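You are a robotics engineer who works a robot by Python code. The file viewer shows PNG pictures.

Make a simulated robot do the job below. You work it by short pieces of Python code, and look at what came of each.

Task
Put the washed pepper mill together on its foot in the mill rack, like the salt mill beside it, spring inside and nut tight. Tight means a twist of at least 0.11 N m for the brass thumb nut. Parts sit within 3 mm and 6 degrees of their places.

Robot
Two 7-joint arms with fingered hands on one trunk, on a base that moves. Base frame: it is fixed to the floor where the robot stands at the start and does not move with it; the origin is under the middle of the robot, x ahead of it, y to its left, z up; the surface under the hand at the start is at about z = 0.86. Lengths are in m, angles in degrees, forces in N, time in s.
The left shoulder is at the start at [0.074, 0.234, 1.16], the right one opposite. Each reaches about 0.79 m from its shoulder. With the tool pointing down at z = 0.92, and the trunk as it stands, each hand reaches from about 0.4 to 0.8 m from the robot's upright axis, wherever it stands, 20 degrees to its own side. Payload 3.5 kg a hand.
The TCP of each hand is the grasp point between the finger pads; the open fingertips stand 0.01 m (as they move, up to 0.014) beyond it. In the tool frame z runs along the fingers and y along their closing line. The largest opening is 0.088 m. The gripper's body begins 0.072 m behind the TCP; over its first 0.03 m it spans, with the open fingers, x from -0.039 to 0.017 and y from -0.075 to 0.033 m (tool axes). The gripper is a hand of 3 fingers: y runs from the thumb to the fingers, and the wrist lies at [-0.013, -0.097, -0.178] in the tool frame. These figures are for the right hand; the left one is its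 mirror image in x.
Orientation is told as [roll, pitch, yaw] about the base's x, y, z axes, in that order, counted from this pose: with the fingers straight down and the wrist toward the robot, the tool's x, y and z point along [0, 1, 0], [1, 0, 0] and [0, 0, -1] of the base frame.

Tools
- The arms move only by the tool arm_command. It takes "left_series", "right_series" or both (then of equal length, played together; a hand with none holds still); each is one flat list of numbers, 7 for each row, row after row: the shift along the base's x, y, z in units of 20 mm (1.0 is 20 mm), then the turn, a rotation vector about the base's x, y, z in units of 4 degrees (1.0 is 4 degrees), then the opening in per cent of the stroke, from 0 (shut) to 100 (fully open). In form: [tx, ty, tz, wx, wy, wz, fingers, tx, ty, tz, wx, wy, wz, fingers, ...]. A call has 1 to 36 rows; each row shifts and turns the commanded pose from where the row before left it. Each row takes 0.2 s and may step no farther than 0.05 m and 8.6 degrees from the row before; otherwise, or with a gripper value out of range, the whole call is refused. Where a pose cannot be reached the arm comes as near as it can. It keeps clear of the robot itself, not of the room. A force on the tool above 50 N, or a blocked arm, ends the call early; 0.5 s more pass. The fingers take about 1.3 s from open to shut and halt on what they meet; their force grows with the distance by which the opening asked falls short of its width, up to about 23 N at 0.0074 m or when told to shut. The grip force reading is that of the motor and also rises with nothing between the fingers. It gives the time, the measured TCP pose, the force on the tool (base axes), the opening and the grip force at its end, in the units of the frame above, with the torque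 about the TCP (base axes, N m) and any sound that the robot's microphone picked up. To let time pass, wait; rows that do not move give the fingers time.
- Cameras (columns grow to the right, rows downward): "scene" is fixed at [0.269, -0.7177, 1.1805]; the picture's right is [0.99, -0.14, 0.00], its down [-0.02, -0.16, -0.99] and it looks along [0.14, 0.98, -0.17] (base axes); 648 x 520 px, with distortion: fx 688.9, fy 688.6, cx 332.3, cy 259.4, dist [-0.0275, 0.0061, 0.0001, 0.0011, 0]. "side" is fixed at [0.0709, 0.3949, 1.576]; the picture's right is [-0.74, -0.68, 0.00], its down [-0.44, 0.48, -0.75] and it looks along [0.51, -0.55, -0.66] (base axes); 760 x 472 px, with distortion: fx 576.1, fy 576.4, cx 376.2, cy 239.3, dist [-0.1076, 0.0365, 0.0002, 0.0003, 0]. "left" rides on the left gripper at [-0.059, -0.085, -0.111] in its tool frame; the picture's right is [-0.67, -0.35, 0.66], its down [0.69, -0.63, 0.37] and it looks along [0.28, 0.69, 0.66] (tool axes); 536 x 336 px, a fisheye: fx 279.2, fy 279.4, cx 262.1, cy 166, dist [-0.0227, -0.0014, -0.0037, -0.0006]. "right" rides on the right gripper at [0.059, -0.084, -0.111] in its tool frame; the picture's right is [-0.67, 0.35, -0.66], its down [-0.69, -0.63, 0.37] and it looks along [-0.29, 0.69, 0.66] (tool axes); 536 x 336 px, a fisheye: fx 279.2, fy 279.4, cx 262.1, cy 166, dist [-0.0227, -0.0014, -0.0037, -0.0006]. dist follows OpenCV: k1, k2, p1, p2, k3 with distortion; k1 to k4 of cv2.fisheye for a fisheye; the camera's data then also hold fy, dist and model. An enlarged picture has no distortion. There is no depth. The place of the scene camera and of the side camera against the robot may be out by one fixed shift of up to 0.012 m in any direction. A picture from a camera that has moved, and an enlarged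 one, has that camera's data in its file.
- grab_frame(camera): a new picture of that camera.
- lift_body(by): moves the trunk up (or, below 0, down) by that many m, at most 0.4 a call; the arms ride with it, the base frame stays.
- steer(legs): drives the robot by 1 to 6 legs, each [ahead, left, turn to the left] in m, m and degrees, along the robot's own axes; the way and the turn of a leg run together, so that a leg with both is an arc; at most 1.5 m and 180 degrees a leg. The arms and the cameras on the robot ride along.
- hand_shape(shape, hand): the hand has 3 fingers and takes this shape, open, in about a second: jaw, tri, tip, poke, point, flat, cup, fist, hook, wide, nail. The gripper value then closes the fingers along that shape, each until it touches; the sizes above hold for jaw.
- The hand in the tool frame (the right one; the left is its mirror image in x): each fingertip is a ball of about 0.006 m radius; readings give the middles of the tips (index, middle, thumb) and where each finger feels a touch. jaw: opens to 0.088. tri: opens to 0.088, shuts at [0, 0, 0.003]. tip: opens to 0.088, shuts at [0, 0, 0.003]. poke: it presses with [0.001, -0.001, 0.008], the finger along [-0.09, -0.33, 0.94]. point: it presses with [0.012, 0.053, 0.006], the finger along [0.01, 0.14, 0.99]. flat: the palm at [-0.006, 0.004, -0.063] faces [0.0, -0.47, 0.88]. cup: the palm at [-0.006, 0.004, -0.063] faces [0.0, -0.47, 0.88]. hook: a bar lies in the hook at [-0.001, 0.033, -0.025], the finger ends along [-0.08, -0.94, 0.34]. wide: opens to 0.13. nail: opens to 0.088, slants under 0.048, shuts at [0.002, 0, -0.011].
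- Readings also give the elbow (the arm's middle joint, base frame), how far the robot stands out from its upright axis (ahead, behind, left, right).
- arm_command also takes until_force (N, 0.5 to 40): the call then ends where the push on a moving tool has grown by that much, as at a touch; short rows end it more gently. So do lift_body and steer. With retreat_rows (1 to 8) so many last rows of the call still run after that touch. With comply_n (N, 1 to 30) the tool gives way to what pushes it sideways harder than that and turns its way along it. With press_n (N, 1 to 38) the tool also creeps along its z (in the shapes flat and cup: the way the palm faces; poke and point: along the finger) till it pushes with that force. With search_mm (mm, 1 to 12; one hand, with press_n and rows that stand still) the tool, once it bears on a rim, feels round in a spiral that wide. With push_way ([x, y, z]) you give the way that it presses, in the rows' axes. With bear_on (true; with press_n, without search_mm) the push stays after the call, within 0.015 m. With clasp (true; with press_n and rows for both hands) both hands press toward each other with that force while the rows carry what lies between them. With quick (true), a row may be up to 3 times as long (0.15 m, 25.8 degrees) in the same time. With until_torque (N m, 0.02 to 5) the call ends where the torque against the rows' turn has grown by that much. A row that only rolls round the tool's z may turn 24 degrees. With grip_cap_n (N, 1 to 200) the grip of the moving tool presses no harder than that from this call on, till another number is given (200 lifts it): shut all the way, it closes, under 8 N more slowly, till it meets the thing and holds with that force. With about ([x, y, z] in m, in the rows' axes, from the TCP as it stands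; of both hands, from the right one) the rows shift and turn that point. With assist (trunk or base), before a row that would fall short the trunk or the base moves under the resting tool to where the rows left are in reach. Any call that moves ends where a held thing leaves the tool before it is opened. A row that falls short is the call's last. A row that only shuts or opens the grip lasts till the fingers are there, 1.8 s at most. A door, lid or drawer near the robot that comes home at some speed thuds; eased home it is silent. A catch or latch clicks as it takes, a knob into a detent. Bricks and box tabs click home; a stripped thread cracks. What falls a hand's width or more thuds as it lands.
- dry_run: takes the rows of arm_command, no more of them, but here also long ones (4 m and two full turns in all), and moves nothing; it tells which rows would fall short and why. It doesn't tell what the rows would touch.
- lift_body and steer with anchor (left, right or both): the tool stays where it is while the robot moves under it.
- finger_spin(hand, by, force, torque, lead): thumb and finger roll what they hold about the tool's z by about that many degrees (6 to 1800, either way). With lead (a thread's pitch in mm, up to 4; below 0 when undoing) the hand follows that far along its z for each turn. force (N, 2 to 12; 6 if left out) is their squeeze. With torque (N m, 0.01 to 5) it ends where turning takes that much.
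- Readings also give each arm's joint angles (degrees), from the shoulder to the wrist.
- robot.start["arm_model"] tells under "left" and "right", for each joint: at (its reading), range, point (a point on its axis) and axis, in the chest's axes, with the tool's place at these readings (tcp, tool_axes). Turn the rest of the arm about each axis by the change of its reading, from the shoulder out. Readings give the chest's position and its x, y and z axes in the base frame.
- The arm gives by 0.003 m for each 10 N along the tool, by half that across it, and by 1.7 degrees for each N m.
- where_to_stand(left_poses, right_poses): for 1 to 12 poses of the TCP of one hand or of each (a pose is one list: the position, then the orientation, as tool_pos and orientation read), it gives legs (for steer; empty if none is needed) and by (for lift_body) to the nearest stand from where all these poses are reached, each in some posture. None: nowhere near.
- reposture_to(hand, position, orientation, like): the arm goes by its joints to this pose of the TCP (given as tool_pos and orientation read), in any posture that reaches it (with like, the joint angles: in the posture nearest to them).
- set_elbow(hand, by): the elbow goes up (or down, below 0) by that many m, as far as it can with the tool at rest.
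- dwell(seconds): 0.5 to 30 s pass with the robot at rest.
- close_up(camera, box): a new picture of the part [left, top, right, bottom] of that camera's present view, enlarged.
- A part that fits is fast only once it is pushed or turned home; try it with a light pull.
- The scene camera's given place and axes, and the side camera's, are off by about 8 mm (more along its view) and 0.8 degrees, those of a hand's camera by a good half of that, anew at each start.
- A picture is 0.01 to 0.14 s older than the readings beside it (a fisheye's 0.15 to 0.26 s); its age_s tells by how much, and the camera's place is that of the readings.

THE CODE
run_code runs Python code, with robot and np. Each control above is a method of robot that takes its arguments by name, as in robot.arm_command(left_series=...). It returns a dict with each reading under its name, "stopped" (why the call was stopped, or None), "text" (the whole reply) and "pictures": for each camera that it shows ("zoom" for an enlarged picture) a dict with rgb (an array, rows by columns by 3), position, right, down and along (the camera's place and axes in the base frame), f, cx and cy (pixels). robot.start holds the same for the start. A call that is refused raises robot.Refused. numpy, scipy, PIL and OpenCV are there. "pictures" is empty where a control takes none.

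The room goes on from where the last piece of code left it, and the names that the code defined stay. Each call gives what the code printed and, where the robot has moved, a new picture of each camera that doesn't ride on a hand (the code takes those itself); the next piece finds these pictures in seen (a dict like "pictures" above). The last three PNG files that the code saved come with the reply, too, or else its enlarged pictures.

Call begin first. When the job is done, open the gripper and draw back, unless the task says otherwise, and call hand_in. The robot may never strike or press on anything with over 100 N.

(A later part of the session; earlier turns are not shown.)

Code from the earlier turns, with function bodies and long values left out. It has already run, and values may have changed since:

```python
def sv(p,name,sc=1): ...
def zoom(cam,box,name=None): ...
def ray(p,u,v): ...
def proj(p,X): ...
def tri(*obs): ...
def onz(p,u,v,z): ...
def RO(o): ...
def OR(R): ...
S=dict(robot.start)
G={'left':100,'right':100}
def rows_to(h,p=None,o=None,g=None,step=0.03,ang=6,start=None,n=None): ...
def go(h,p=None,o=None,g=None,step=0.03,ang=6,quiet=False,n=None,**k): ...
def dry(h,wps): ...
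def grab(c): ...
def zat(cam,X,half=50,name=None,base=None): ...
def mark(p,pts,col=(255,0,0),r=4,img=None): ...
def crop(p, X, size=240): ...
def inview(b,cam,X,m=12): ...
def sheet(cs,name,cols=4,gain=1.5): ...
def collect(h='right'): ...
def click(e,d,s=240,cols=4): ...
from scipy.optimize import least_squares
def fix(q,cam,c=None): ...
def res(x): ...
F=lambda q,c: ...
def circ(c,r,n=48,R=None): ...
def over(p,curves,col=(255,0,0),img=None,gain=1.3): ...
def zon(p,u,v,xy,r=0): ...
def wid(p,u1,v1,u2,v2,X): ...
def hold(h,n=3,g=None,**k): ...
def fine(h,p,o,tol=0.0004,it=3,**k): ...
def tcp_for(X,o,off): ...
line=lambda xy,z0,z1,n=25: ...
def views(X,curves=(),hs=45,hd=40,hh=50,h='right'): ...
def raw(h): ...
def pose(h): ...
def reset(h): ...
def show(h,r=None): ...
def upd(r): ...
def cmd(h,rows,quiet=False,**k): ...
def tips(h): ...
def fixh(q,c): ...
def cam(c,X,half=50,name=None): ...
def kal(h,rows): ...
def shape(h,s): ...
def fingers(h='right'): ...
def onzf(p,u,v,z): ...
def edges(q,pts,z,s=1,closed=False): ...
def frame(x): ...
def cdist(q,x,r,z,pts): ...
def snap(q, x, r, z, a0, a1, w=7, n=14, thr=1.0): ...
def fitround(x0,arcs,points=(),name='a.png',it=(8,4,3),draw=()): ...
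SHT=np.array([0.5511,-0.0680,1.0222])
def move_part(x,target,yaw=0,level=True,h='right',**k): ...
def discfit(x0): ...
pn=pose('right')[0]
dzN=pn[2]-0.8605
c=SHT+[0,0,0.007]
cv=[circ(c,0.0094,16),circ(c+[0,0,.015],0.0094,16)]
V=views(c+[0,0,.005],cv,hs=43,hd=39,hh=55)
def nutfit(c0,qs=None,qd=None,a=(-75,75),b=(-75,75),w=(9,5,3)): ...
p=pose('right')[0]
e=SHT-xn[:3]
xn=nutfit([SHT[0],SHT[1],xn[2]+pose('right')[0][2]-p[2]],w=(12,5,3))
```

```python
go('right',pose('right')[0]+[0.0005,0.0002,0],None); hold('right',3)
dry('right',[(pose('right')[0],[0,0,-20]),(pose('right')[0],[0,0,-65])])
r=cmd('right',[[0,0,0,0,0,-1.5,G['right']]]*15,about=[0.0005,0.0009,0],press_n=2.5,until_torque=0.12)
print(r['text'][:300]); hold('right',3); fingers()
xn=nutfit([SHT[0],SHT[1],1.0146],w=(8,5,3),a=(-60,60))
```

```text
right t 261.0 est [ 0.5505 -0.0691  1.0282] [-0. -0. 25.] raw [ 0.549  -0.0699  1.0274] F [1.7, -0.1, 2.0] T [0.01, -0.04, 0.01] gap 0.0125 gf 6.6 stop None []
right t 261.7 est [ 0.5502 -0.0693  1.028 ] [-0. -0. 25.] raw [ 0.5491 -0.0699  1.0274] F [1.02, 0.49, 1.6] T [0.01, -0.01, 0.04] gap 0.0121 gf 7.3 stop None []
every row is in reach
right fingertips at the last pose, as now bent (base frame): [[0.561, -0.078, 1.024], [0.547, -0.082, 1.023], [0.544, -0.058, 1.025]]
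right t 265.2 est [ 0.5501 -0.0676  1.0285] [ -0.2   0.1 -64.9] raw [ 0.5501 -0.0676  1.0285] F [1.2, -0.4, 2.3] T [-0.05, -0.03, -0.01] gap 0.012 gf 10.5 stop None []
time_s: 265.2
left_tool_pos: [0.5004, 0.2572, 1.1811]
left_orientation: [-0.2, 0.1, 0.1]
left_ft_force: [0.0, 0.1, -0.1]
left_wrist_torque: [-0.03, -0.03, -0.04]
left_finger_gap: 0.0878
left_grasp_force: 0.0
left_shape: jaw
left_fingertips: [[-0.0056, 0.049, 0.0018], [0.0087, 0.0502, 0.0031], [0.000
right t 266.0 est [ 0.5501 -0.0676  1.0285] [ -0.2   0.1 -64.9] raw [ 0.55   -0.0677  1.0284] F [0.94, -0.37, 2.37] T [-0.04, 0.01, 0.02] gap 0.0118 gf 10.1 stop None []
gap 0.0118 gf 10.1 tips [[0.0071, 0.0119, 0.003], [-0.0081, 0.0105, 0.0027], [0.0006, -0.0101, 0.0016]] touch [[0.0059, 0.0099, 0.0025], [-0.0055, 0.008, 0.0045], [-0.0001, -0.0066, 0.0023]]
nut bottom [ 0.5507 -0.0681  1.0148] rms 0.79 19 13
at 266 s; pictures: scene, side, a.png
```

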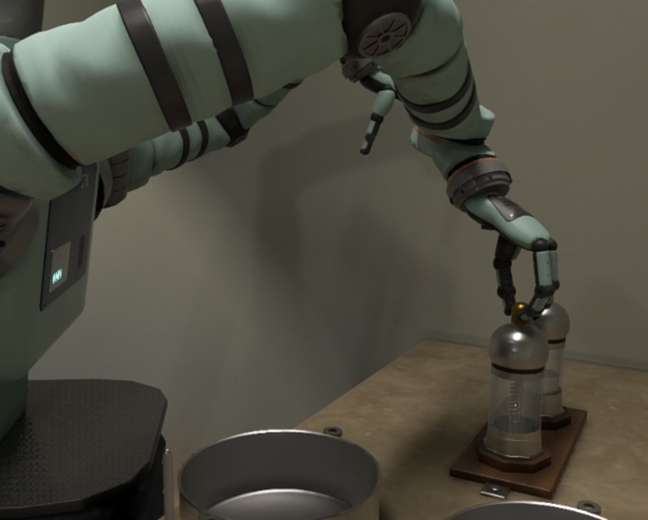

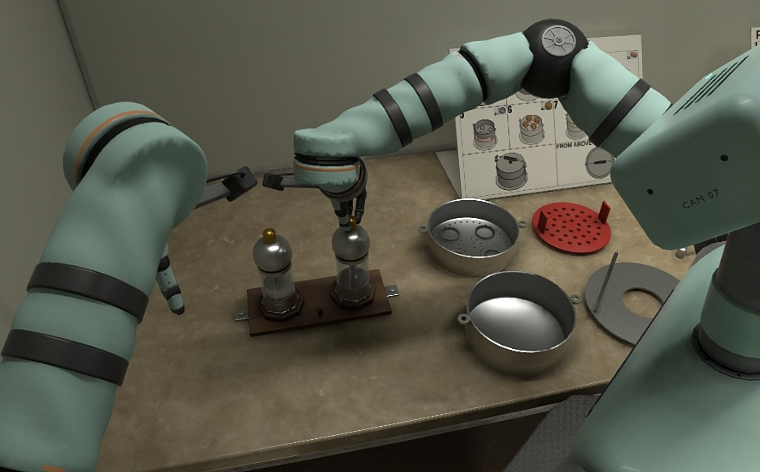

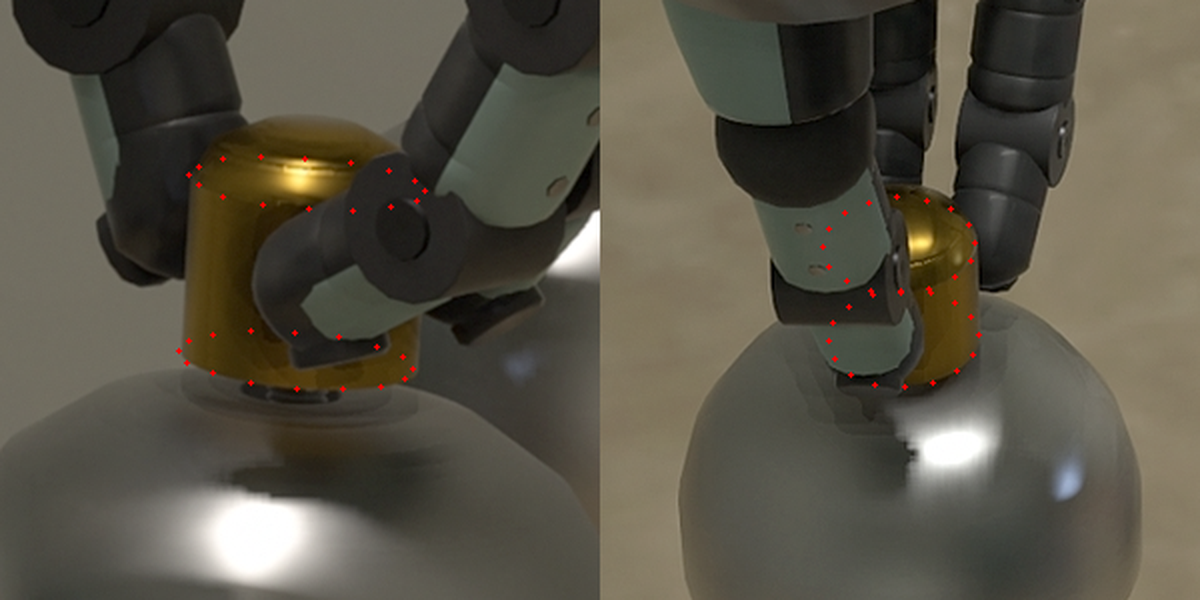

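```python
hold('right',1,g=22,quiet=True); hold('right',1,g=40,quiet=True); hold('right',2); fingers()
p=pose('right')[0]
go('right',[p[0],p[1],1.07],None,step=0.01)
xn=nutfit([SHT[0],SHT[1],1.0148],w=(6,4,3))
go('right',[SHT[0],SHT[1],1.07],[0,0,10])
shape('right','tip'); hold('right',1,g=36,grip_cap_n=200,quiet=True); hold('right',2,quiet=True); fingers()
NX=np.array([0.5510,-0.0682])
go('right',[NX[0],NX[1],1.045],[0,0,10],step=0.008)
go('right',[NX[0],NX[1],1.0148+0.009+0.0025],[0,0,10],step=0.005); hold('right',2); fingers()
c=np.r_[NX,1.0148]
V=views(c+[0,0,.01],[circ(c,0.0094,16),tips('right')],hs=43,hd=39,hh=55)
```

```text
right t 268.6 est [ 0.5501 -0.0678  1.0272] [ -0.2   0.1 -64.9] raw [ 0.55   -0.068   1.0253] F [-0.32, 0.26, 0.29] T [0.02, 0.0, 0.01] gap 0.0345 gf 0.0 stop None []
gap 0.0345 gf 0.0 tips [[0.0062, 0.0231, 0.0027], [-0.007, 0.0245, 0.003], [0.0002, -0.0244, 0.0023]] touch None
right t 270.0 est [ 0.5495 -0.0681  1.0697] [ -0.2   0.1 -64.9] raw [ 0.5485 -0.0688  1.0692] F [-0.5, 0.0, 0.7] T [-0.02, 0.0, 0.0] gap 0.0345 gf 0.1 stop None []
nut bottom [ 0.5508 -0.0683  1.0148] rms 0.82 20 20
right t 273.0 est [ 0.5507 -0.0681  1.0692] [ 0.1 -0.1  9.8] raw [ 0.5506 -0.0682  1.0689] F [0.1, 1.2, 1.2] T [-0.01, -0.01, -0.01] gap 0.0346 gf 0.1 stop None []
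gap 0.0334 gf 0.0 tips [[-0.0002, 0.0208, 0.0029], [-0.0082, -0.0031, -0.0393], [0.0, -0.0217, 0.0024]] touch None
right t 277.2 est [ 0.5512 -0.0686  1.0448] [ 0. -0. 10.] raw [ 0.5516 -0.0695  1.0443] F [1.6, -0.5, -0.1] T [-0.01, -0.01, 0.02] gap 0.0334 gf 0.1 stop None []
right t 278.5 est [ 0.5508 -0.0683  1.0266] [ 0. -0. 10.] raw [ 0.5501 -0.0687  1.0273] F [-0.6, 0.9, 0.3] T [-0.04, -0.05, 0.0] gap 0.0334 gf 0.0 stop None []
right t 278.9 est [ 0.5508 -0.0683  1.0266] [ 0. -0. 10.] raw [ 0.55   -0.0689  1.027 ] F [-0.6, -0.33, 0.12] T [-0.02, -0.03, 0.01] gap 0.0334 gf 0.0 stop None []
gap 0.0334 gf 0.0 tips [[-0.0002, 0.0208, 0.0029], [-0.0082, -0.0031, -0.0393], [0.0, -0.0217, 0.0024]] touch None
at 279 s; pictures: scene, side, a.png, b.png, c.png
```

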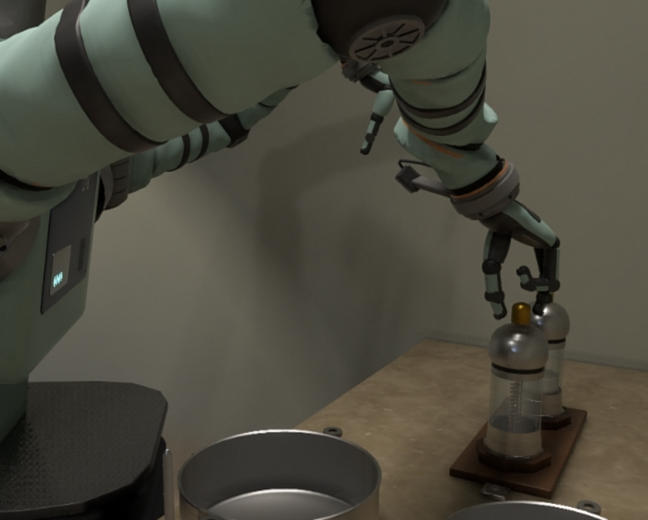

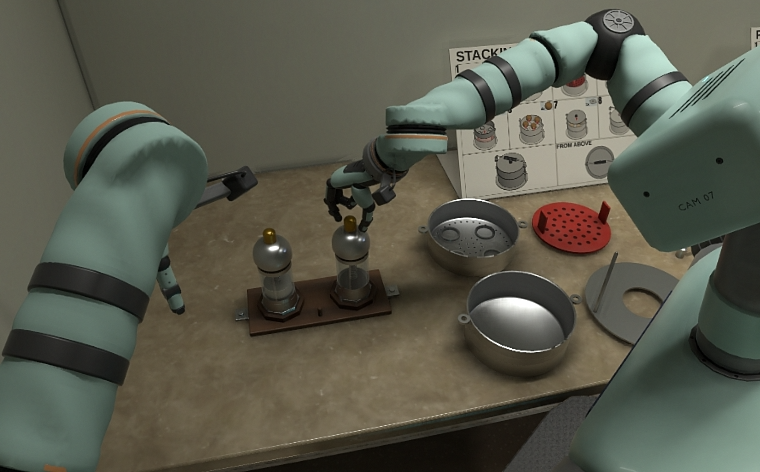

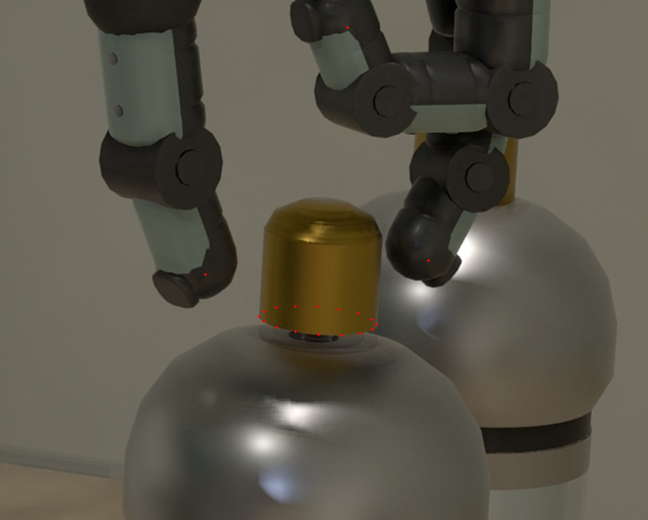

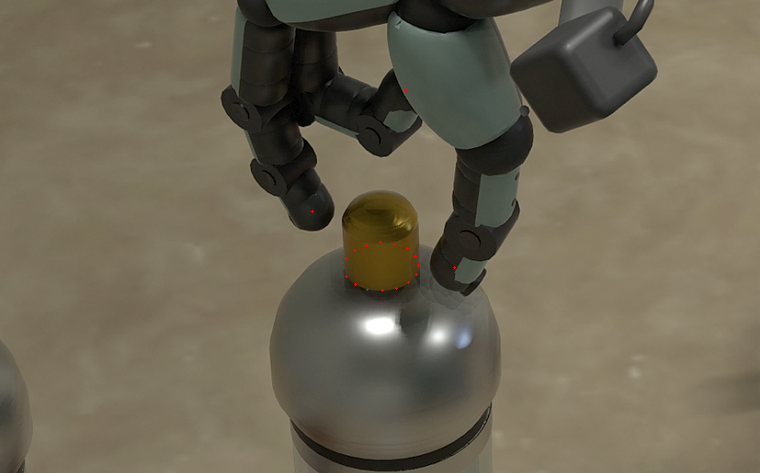

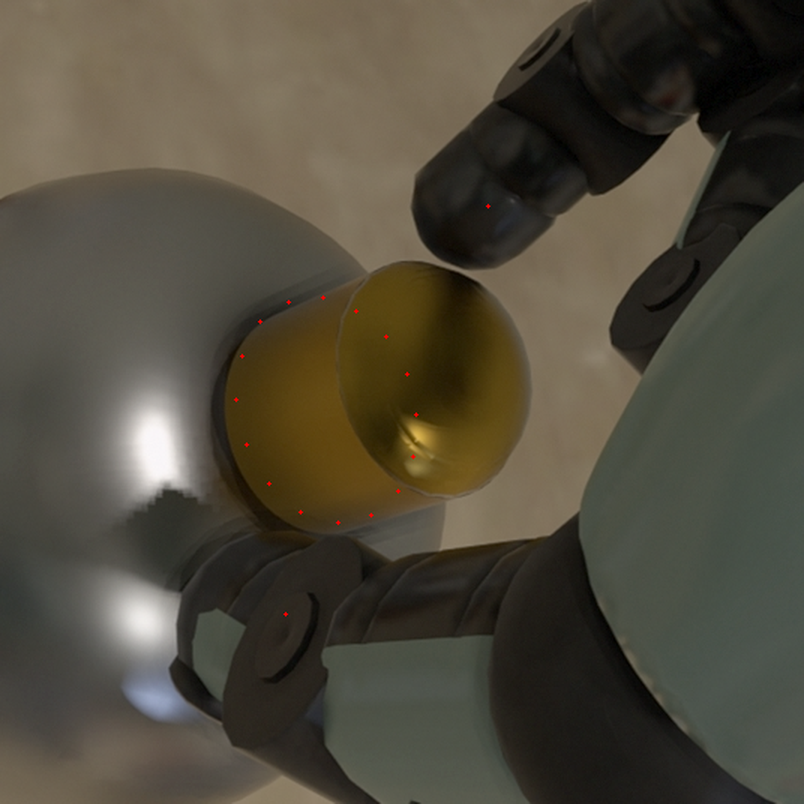

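```python
go('right',pose('right')[0]+[0.0006,0,-0.0006],None,quiet=True)
def spin(**k):
    r=upd(robot.finger_spin(hand='right',**k)); reset('right'); G['right']=min(100,S['right_finger_gap']/0.088*100)
    print('\n'.join(l for l in r['text'].split('\n') if not l.startswith(('left','chest','trunk','stands','robot x','right_elbow','right_joint')))); return r
r=spin(by=360,force=6,torque=0.07,lead=1.0)
xn=nutfit([SHT[0],SHT[1],1.0138],w=(8,5,3),a=(-60,70))
```

```text
time_s: 302.6
right_tool_pos: [0.5514, -0.0683, 1.0258]
right_orientation: [0.0, -0.1, 10.1]
right_ft_force: [0.6, -0.1, 0.6]
right_mean force: [0.34, 0.41, 0.26]
right_wrist_torque: [-0.02, 0.0, 0.02]
right_finger_gap: 0.0198
right_grasp_force: 0.0
right_shape: tip
right_fingertips: [[0.0057, 0.0159, 0.0039], [-0.0072, -0.0023, -0.0415], [-0.0057, -0.0167, 0.003]]
fingers rolled: 362.0
strokes: 10
nut bottom [ 0.5507 -0.0681  1.0138] rms 0.75 20 20
at 303 s; pictures: scene, side, a.png
```

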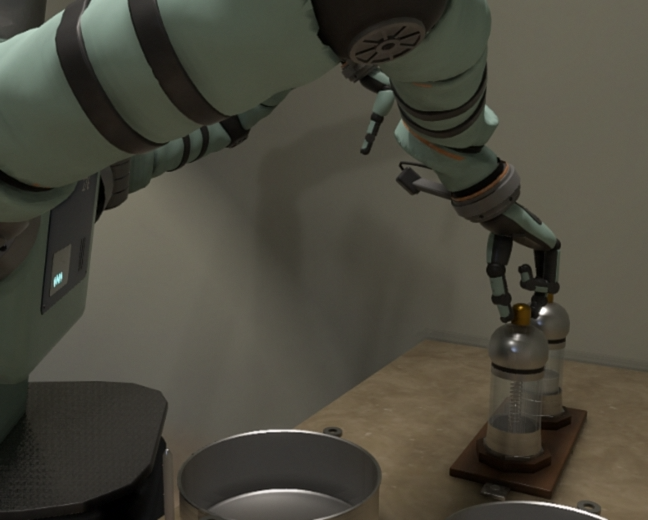

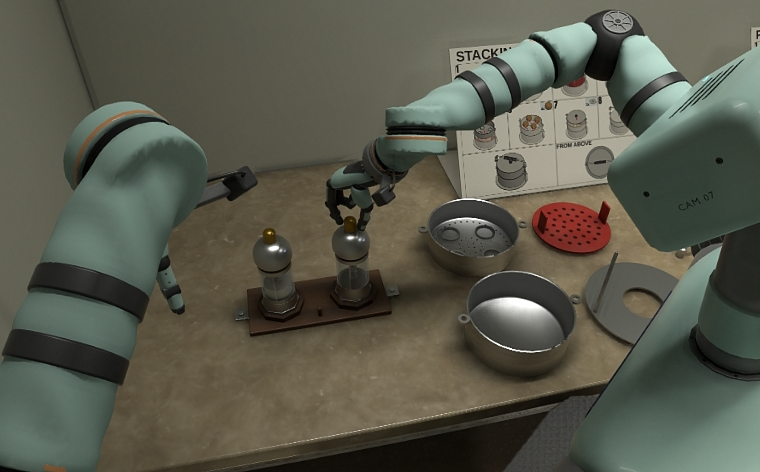

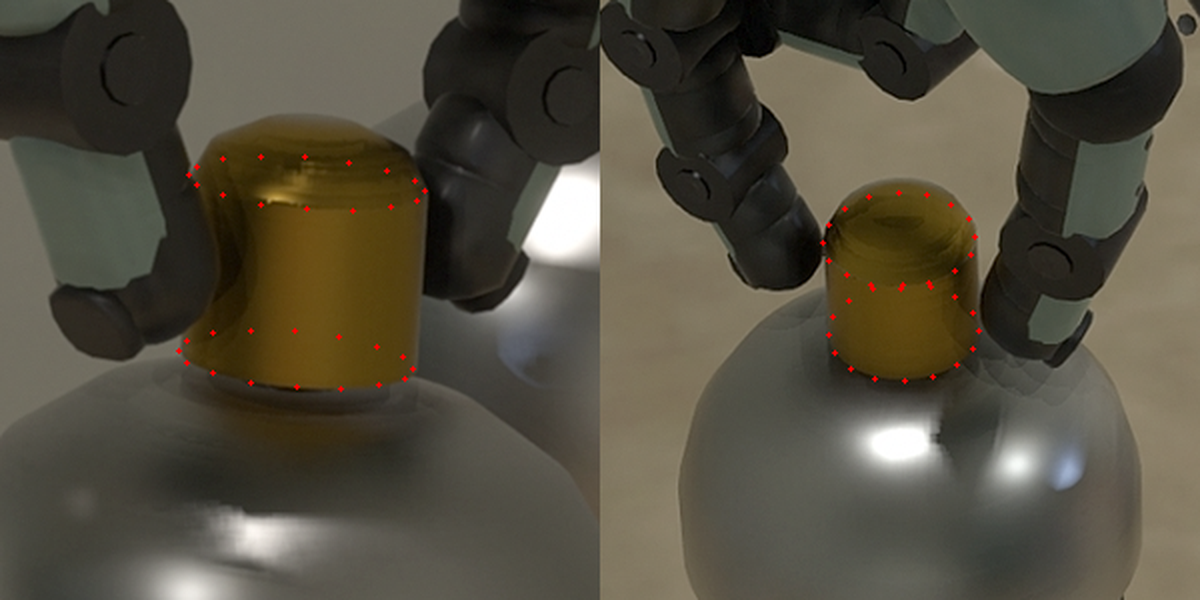

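```python
r=spin(by=900,force=6,torque=0.07,lead=1.0)
xn=nutfit([SHT[0],SHT[1],1.0122],w=(8,5,3),a=(-60,70))
```

```text
time_s: 352.4
right_tool_pos: [0.5497, -0.0691, 1.0233]
right_orientation: [0.0, -0.1, 10.1]
right_ft_force: [0.1, -0.5, -0.4]
right_mean force: [0.02, 0.1, -0.02]
right_wrist_torque: [0.04, -0.01, -0.01]
right_finger_gap: 0.0187
right_grasp_force: 0.0
right_shape: tip
right_fingertips: [[0.0038, 0.016, 0.0043], [-0.007, -0.0031, -0.0422], [-0.004, -0.0161, 0.0028]]
fingers rolled: 902.0
strokes: 24
nut bottom [ 0.5512 -0.0683  1.0117] rms 0.82 20 20
at 352 s; pictures: scene, side, a.png
```

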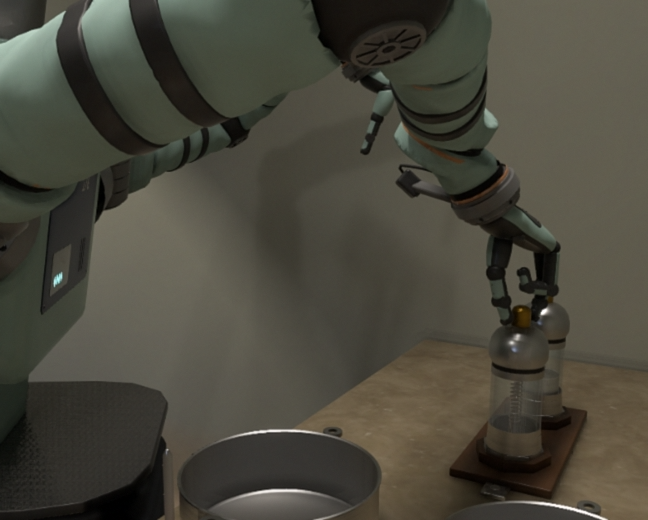

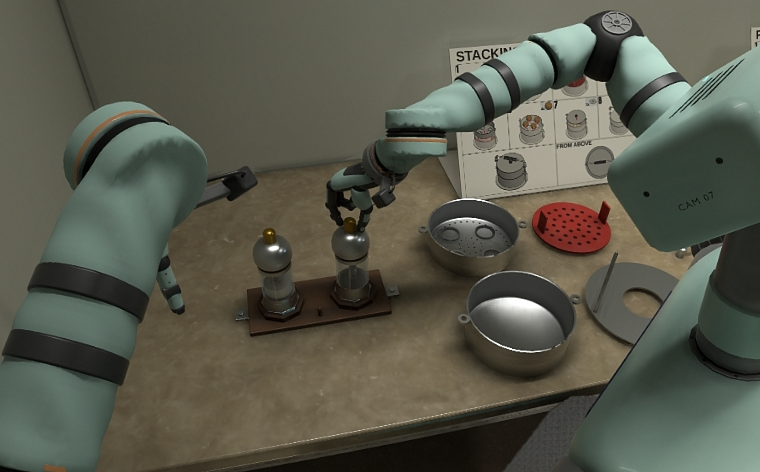

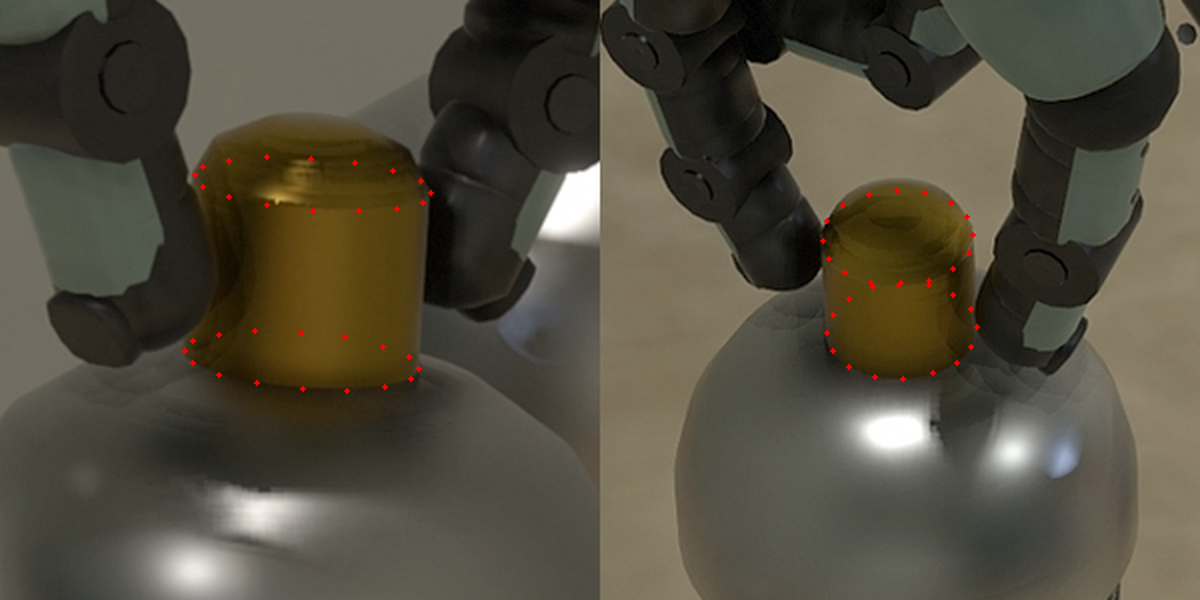

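```python
hold('right',1,g=40,quiet=True); hold('right',2,quiet=True)
p=pose('right')[0]
go('right',[NX[0],NX[1],1.07],[0,0,20],step=0.01,ang=2)
shape('right','tri'); hold('right',1,g=40,quiet=True); hold('right',2,quiet=True)
oT=[0,0,20]; pT=tcp_for([NX[0],NX[1],1.0117+0.009],oT,[0,0.0006,0.003])
go('right',[pT[0],pT[1],1.045],oT,step=0.008); go('right',pT,oT,step=0.005); hold('right',2,quiet=True)
def tq(n=8):
    T=[];Fs=[]
    for i in range(n):
        upd(robot.arm_command(right_series=[0,0,0,0,0,0,G['right']])); T.append(S['right_wrist_torque']); Fs.append(S['right_ft_force'])
    return np.mean(T,0),np.mean(Fs,0)
T0,F0=tq(16); print('bias',T0,F0)
hold('right',1,g=26,quiet=True); hold('right',1,g=3,grip_cap_n=20,quiet=True); hold('right',3); fingers()
print(tq())
xn=nutfit([SHT[0],SHT[1],1.0118],w=(5,4,3),a=(-40,70),b=(-50,50))
```

```text
right t 355.2 est [ 0.5516 -0.0677  1.0702] [-0.  -0.  20.1] raw [ 0.5523 -0.0671  1.0705] F [-0.6, 0.3, 0.4] T [0.02, 0.01, 0.0] gap 0.0323 gf 0.0 stop None []
right t 359.7 est [ 0.5505 -0.0679  1.0452] [ 0.   0.  20.1] raw [ 0.5506 -0.067   1.0456] F [0.2, 0.0, 0.0] T [0.01, 0.05, 0.0] gap 0.0355 gf 0.1 stop None []
right t 361.1 est [ 0.5504 -0.0683  1.0236] [-0. -0. 20.] raw [ 0.5503 -0.0681  1.0233] F [0.3, -0.2, -0.4] T [-0.01, -0.02, 0.03] gap 0.0355 gf 0.1 stop None []
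bias [-0.005  -0.0012  0.0012] [0.0625 0.0187 0.2125]
right t 369.6 est [ 0.5507 -0.0683  1.0233] [-0. -0. 20.] raw [ 0.5513 -0.068   1.0231] F [-0.05, 0.47, 0.37] T [-0.01, 0.0, 0.03] gap 0.011 gf 13.8 stop None []
gap 0.011 gf 13.8 tips [[0.0073, 0.0107, 0.0026], [-0.0096, 0.0092, 0.003], [-0.0005, -0.0124, 0.0026]] touch [[0.0057, 0.0069, 0.003], [-0.0073, 0.0062, 0.0029], [0.0006, -0.0105, 0.0017]]
(array([ 0.01  , -0.0075,  0.0188]), array([-0.075 ,  0.6   , -0.2875]))
nut bottom [ 0.5512 -0.0688  1.0116] rms 0.91 19 20
at 372 s; pictures: scene, side, a.png
```

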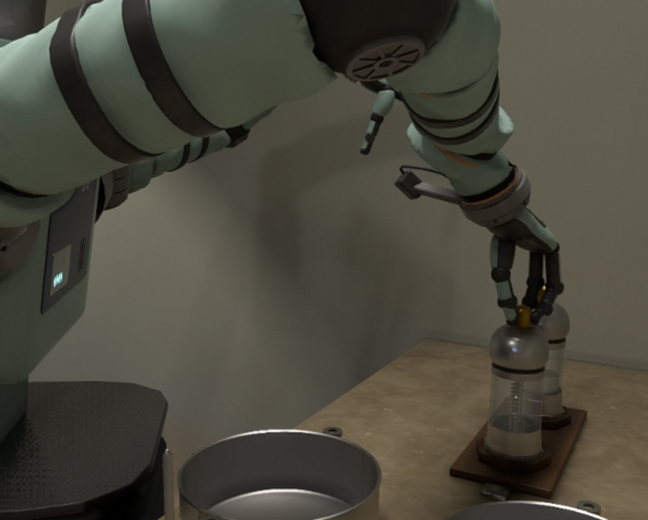

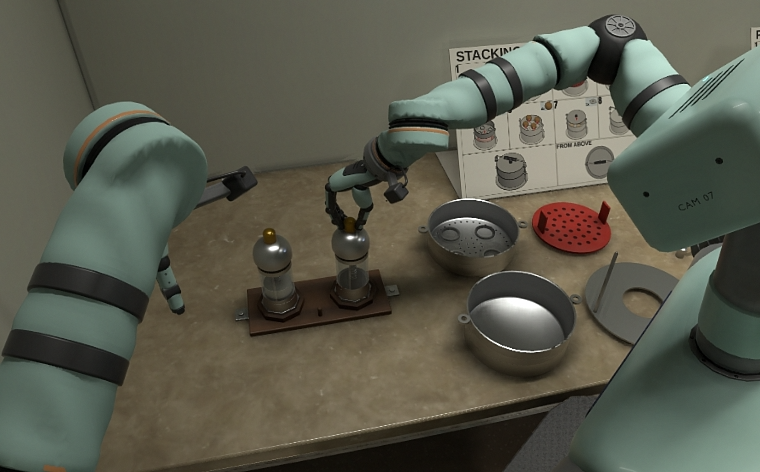

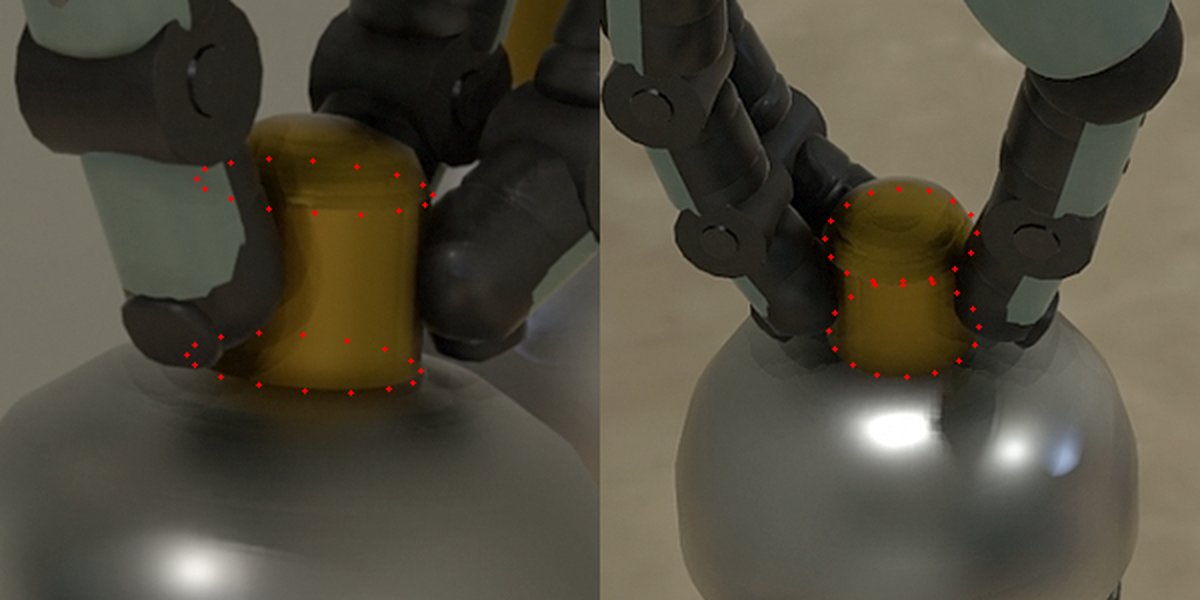

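```python
def tighten(maxdeg=72,step=4,goal=0.15):
    for i in range(int(maxdeg/step)):
        r=cmd('right',[[0,0,0,0,0,-step/4/2,G['right']]]*2,quiet=True)
        Ti=S['right_wrist_torque'][2]; extra=[l for l in r['text'].split('\n') if 'sound' in l or 'hear' in l or 'crack' in l or 'click' in l]
        T,Fm=tq(6)
        print(round(OR(pose('right')[1])[2],1),S['right_orientation'][2],'first',Ti,'T',T.round(3),'F',Fm.round(1),'gf',S['right_grasp_force'],r['stopped'],extra)
        if abs(T[2])>goal or r['stopped'] or extra: break
    fingers()
tighten()
```

```text
16.0 15.9 first 0.05 T [-0.012 -0.028  0.028] F [0.2 0.4 0.1] gf 14.4 None []
12.0 12.0 first 0.04 T [ 0.01  -0.018  0.013] F [ 0.3 -0.3 -1.4] gf 13.9 None []
8.0 7.9 first 0.01 T [ 0.003 -0.048  0.02 ] F [ 0.   0.3 -0. ] gf 13.8 None []
4.0 4.0 first -0.03 T [ 0.002 -0.055  0.007] F [ 0.4 -0.7 -0.3] gf 14.3 None []
-0.0 -0.2 first 0.04 T [-0.032 -0.042  0.003] F [ 0.1 -0.5 -0.3] gf 16.8 None []
-4.0 -3.9 first 0.03 T [-0.008 -0.02  -0.035] F [-0.  -0.9  1.2] gf 9.8 None []
-8.0 -8.1 first 0.02 T [ 0.005 -0.005  0.012] F [-0.4 -0.6  0.9] gf 12.9 None []
-12.0 -11.9 first 0.02 T [-0.002  0.02   0.012] F [-0.8 -0.7  0.6] gf 12.4 None []
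-16.0 -16.2 first 0.07 T [ 0.005 -0.012  0.023] F [-0.8 -0.7  1.1] gf 13.1 None []
-20.0 -19.9 first 0.02 T [ 0.008 -0.005  0.012] F [-0.3 -0.8  1.6] gf 10.3 None []
-24.0 -24.3 first 0.09 T [ 0.005 -0.002 -0.037] F [-0.2 -1.2  2.4] gf 9.0 None []
-28.0 -28.0 first -0.03 T [-0.01  -0.012 -0.013] F [ 0.3 -0.9  1.5] gf 5.7 None []
-32.0 -32.1 first -0.01 T [ 0.002  0.002 -0.002] F [-0.2 -0.8  1.2] gf 6.3 None []
-36.0 -35.8 first 0.0 T [-0.005  0.003  0.007] F [-0.8 -0.8  1.3] gf 6.5 None []
-40.0 -40.0 first -0.02 T [ 0.007 -0.005  0.003] F [-0.6 -1.2  1.4] gf 6.8 None []
-44.0 -44.0 first 0.06 T [ 0.012 -0.002  0.027] F [-0.4 -0.8  1.2] gf 4.7 None []
-48.0 -48.0 first 0.04 T [0.03  0.027 0.012] F [-0.9 -0.9  2.5] gf 0.1 None []
-52.0 -51.9 first 0.02 T [0.008 0.025 0.015] F [-1.  -0.5  1.8] gf 0.0 None []
gap 0.0027 gf 0.0 tips [[0.0079, 0.0072, 0.0045], [-0.0087, 0.007, 0.0036], [-0.0009, -0.0078, 0.0019]] touch [None, None, [0.0044, -0.0106, 0.0061]]
at 437 s; pictures: scene, side
```

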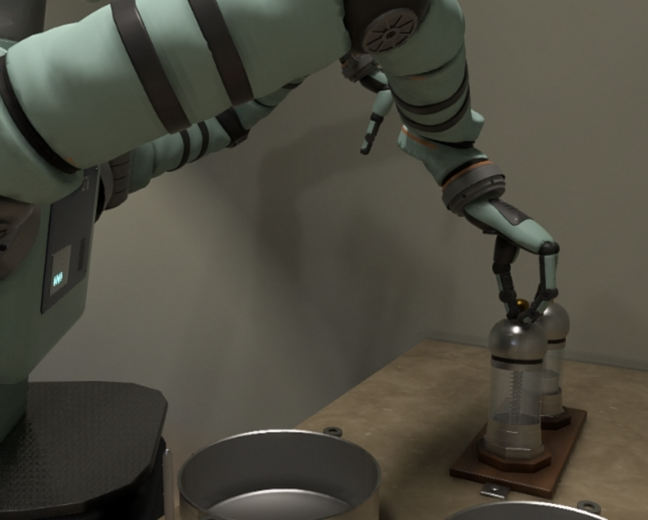

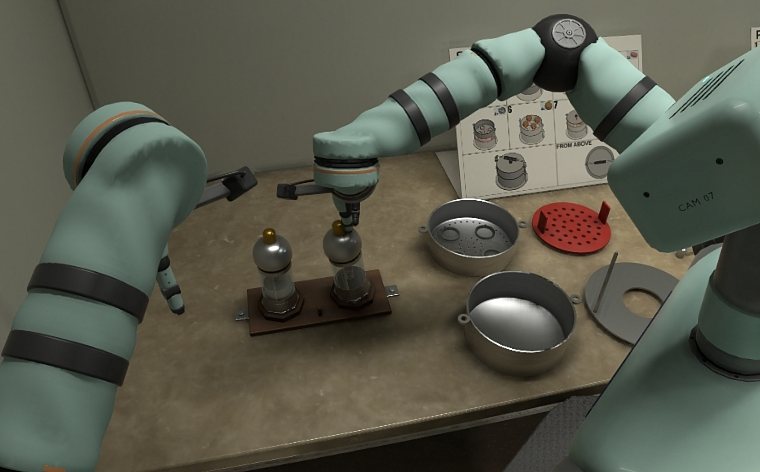

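```python
print(S['text'][S['text'].find('right_tool'):])
ax=line(NX,0.88,1.03)
qs=cam('scene',[NX[0],NX[1],0.955],100); qd=cam('side',[NX[0],NX[1],0.955],65); qh=cam('right',[NX[0],NX[1],0.99],110)
sv(over(qs,[ax]),'a.png',1.5); sv(over(qd,[ax]),'b.png',1.5); sv(over(qh,[ax]),'c.png',1.5)
```

```text
right_tool_pos: [0.5506, -0.0682, 1.0242]
right_orientation: [0.1, 0.0, -51.9]
right_ft_force: [-1.2, -0.9, 1.3]
right_mean force: [-0.82, -0.47, 1.59]
right_wrist_torque: [0.02, 0.06, 0.01]
right_finger_gap: 0.0027
right_grasp_force: 0.0
right_shape: tri
right_fingertips: [[0.0079, 0.0072, 0.0045], [-0.0087, 0.007, 0.0036], [-0.0009, -0.0078, 0.0019]]
right_touch: [-, -, [0.0044, -0.0106, 0.0061]]
right_joint angles: [122.5, 33.7, -104.6, 86.9, -125.9, 108.0, -89.1]
right_elbow: [0.3474, -0.2424, 1.2935]
right joints allow a turn about the tool's z of: [80.0, -90.0]
trunk travel left (down, up): [-0.222, 0.232]
robot x, y, heading: [-0.0018, -0.0021, -0.1]
stands out: [0.586, 0.247, 0.545, 0.309]
chest position: [0.0171, 0.0006, 1.1463]
chest axes: [[0.9893, -0.0001, -0.146], [0.0, 1.0, -0.001], [0.146, 0.001, 0.9893]]
at 437 s; pictures: a.png, b.png, c.png
```

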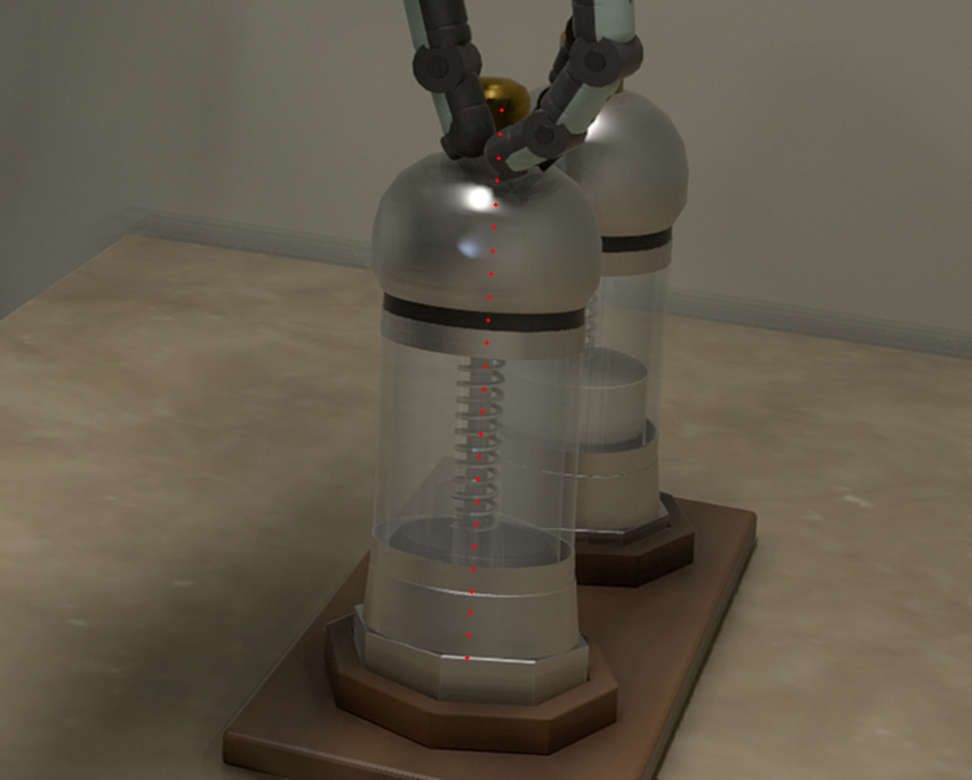

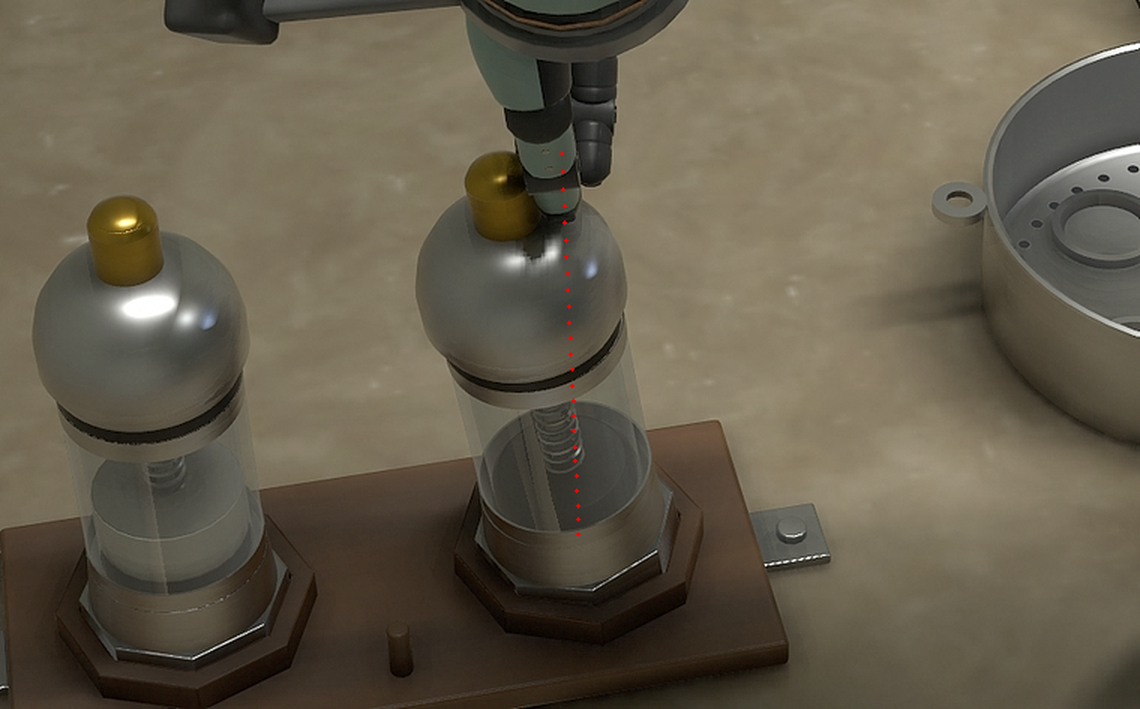

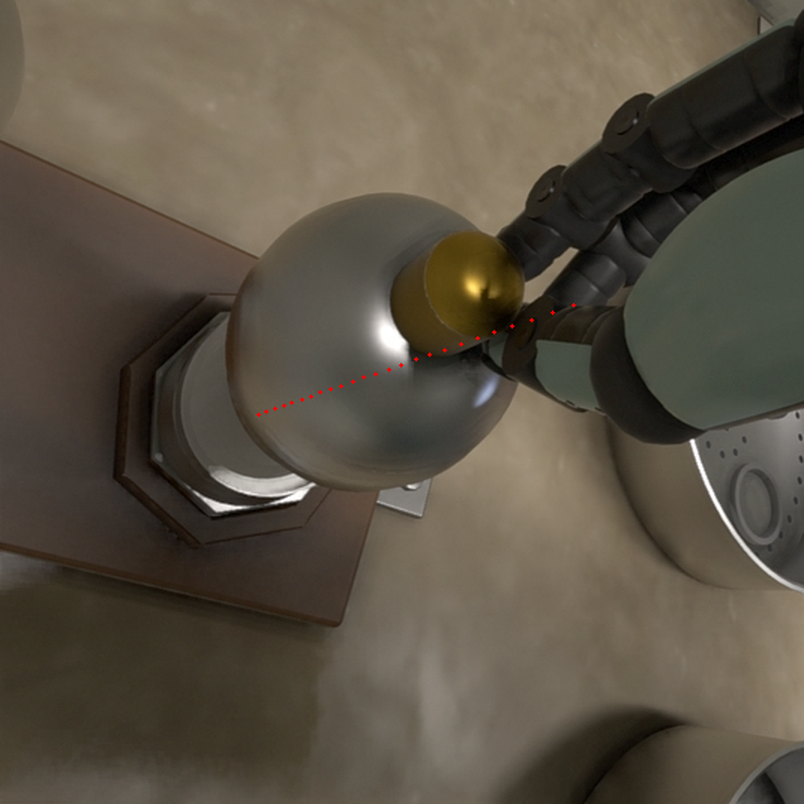

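```python
print(tri((qs,505/1.5,82/1.5),(qd,497/1.5,162/1.5)))
p=pose('right')[0]; dv=np.array([-0.42,-0.91,0])
go('right',p+dv*0.010,None,step=0.0007); hold('right',3); fingers()
qs=cam('scene',[NX[0],NX[1],0.955],100); qd=cam('side',[NX[0],NX[1],0.955],65)
sv(np.hstack([over(qs,[ax])[:473],over(qd,[ax])]),'a.png')
```

```text
(array([ 0.5591, -0.0513,  1.0331]), [0.0003, 0.0003])
right t 439.9 est [ 0.547 -0.077  1.023] [  0.1   0.2 -52. ] raw [ 0.5473 -0.0763  1.0218] F [-0.5, -1.0, -0.4] T [-0.03, 0.01, -0.01] gap 0.0001 gf 0.1 stop None []
right t 440.6 est [ 0.547 -0.077  1.023] [  0.1   0.2 -52. ] raw [ 0.5473 -0.0761  1.0218] F [-0.56, -0.79, 0.03] T [-0.01, 0.0, -0.01] gap 0.001 gf 0.1 stop None []
gap 0.001 gf 0.1 tips [[0.0079, 0.0072, 0.0045], [-0.0087, 0.007, 0.0036], [-0.0009, -0.0073, 0.0029]] touch [None, None, [0.0052, -0.0095, -0.0004]]
at 441 s; pictures: scene, side, a.png
```

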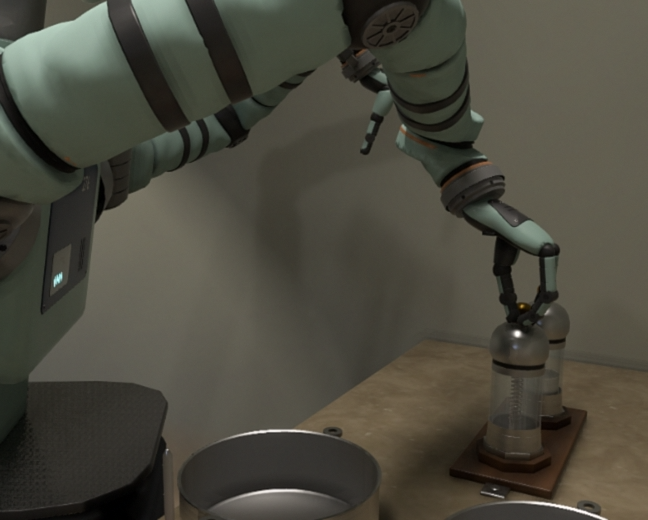

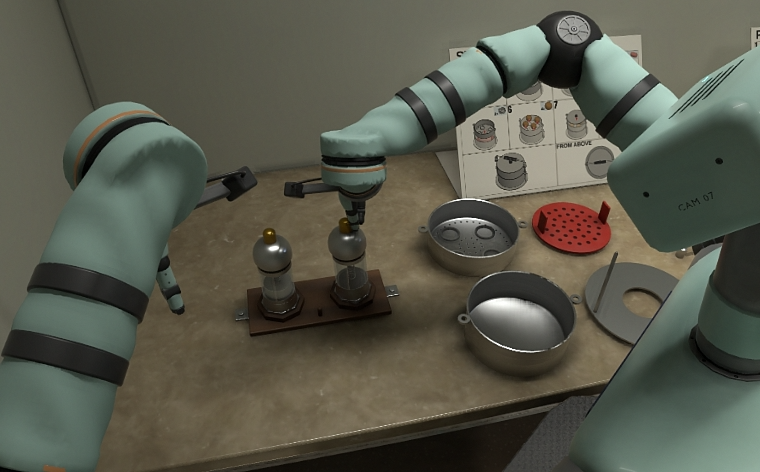

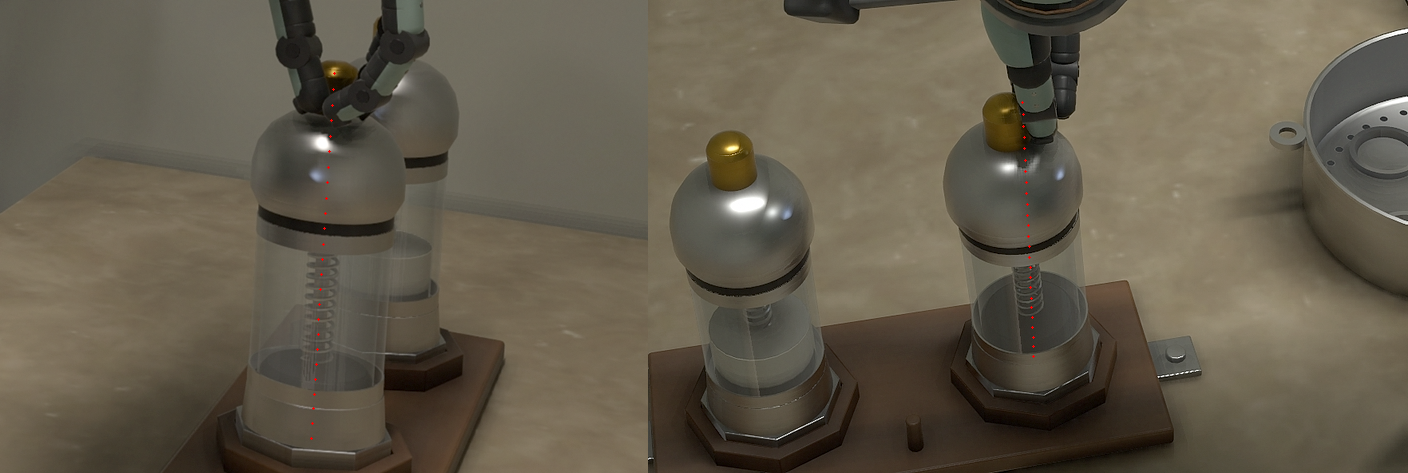

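```python
p=pose('right')[0]; dv=np.array([-0.55,-0.83,0])
go('right',p+dv*0.016,None,step=0.0007); hold('right',3); fingers()
p=pose('right')[0]
go('right',p+dv*0.006+[0,0,0.045],None,step=0.006)
qs=cam('scene',[NX[0],NX[1],0.955],100); qd=cam('side',[NX[0],NX[1],0.955],65)
sv(np.hstack([over(qs,[ax])[:473],over(qd,[ax])]),'b.png')
cam('scene',[NX[0],NX[1],0.895],44,'c.png')
xn=nutfit([SHT[0],SHT[1],1.0118],w=(8,4,3))
```

```text
right t 445.4 est [ 0.538  -0.0902  1.023 ] [  0.1   0.1 -52. ] raw [ 0.5369 -0.0893  1.023 ] F [0.0, 0.5, 0.1] T [-0.01, 0.01, 0.01] gap 0.0032 gf 0.0 stop None []
right t 446.0 est [ 0.538  -0.0902  1.023 ] [  0.1   0.1 -52. ] raw [ 0.5369 -0.0893  1.0231] F [0.0, 0.13, 0.03] T [-0.02, -0.01, -0.02] gap 0.0032 gf 0.2 stop None []
gap 0.0032 gf 0.2 tips [[0.0079, 0.0072, 0.0045], [-0.0087, 0.007, 0.0036], [-0.0002, -0.008, 0.002]] touch None
right t 448.0 est [ 0.5347 -0.0955  1.0677] [  0.1   0.1 -52. ] raw [ 0.5347 -0.0972  1.0662] F [0.2, -0.3, 0.5] T [-0.05, 0.01, -0.02] gap 0.0032 gf 0.0 stop None []
nut bottom [ 0.5508 -0.0681  1.0118] rms 0.49 20 20
at 448 s; pictures: scene, side, b.png, c.png, a.png
```

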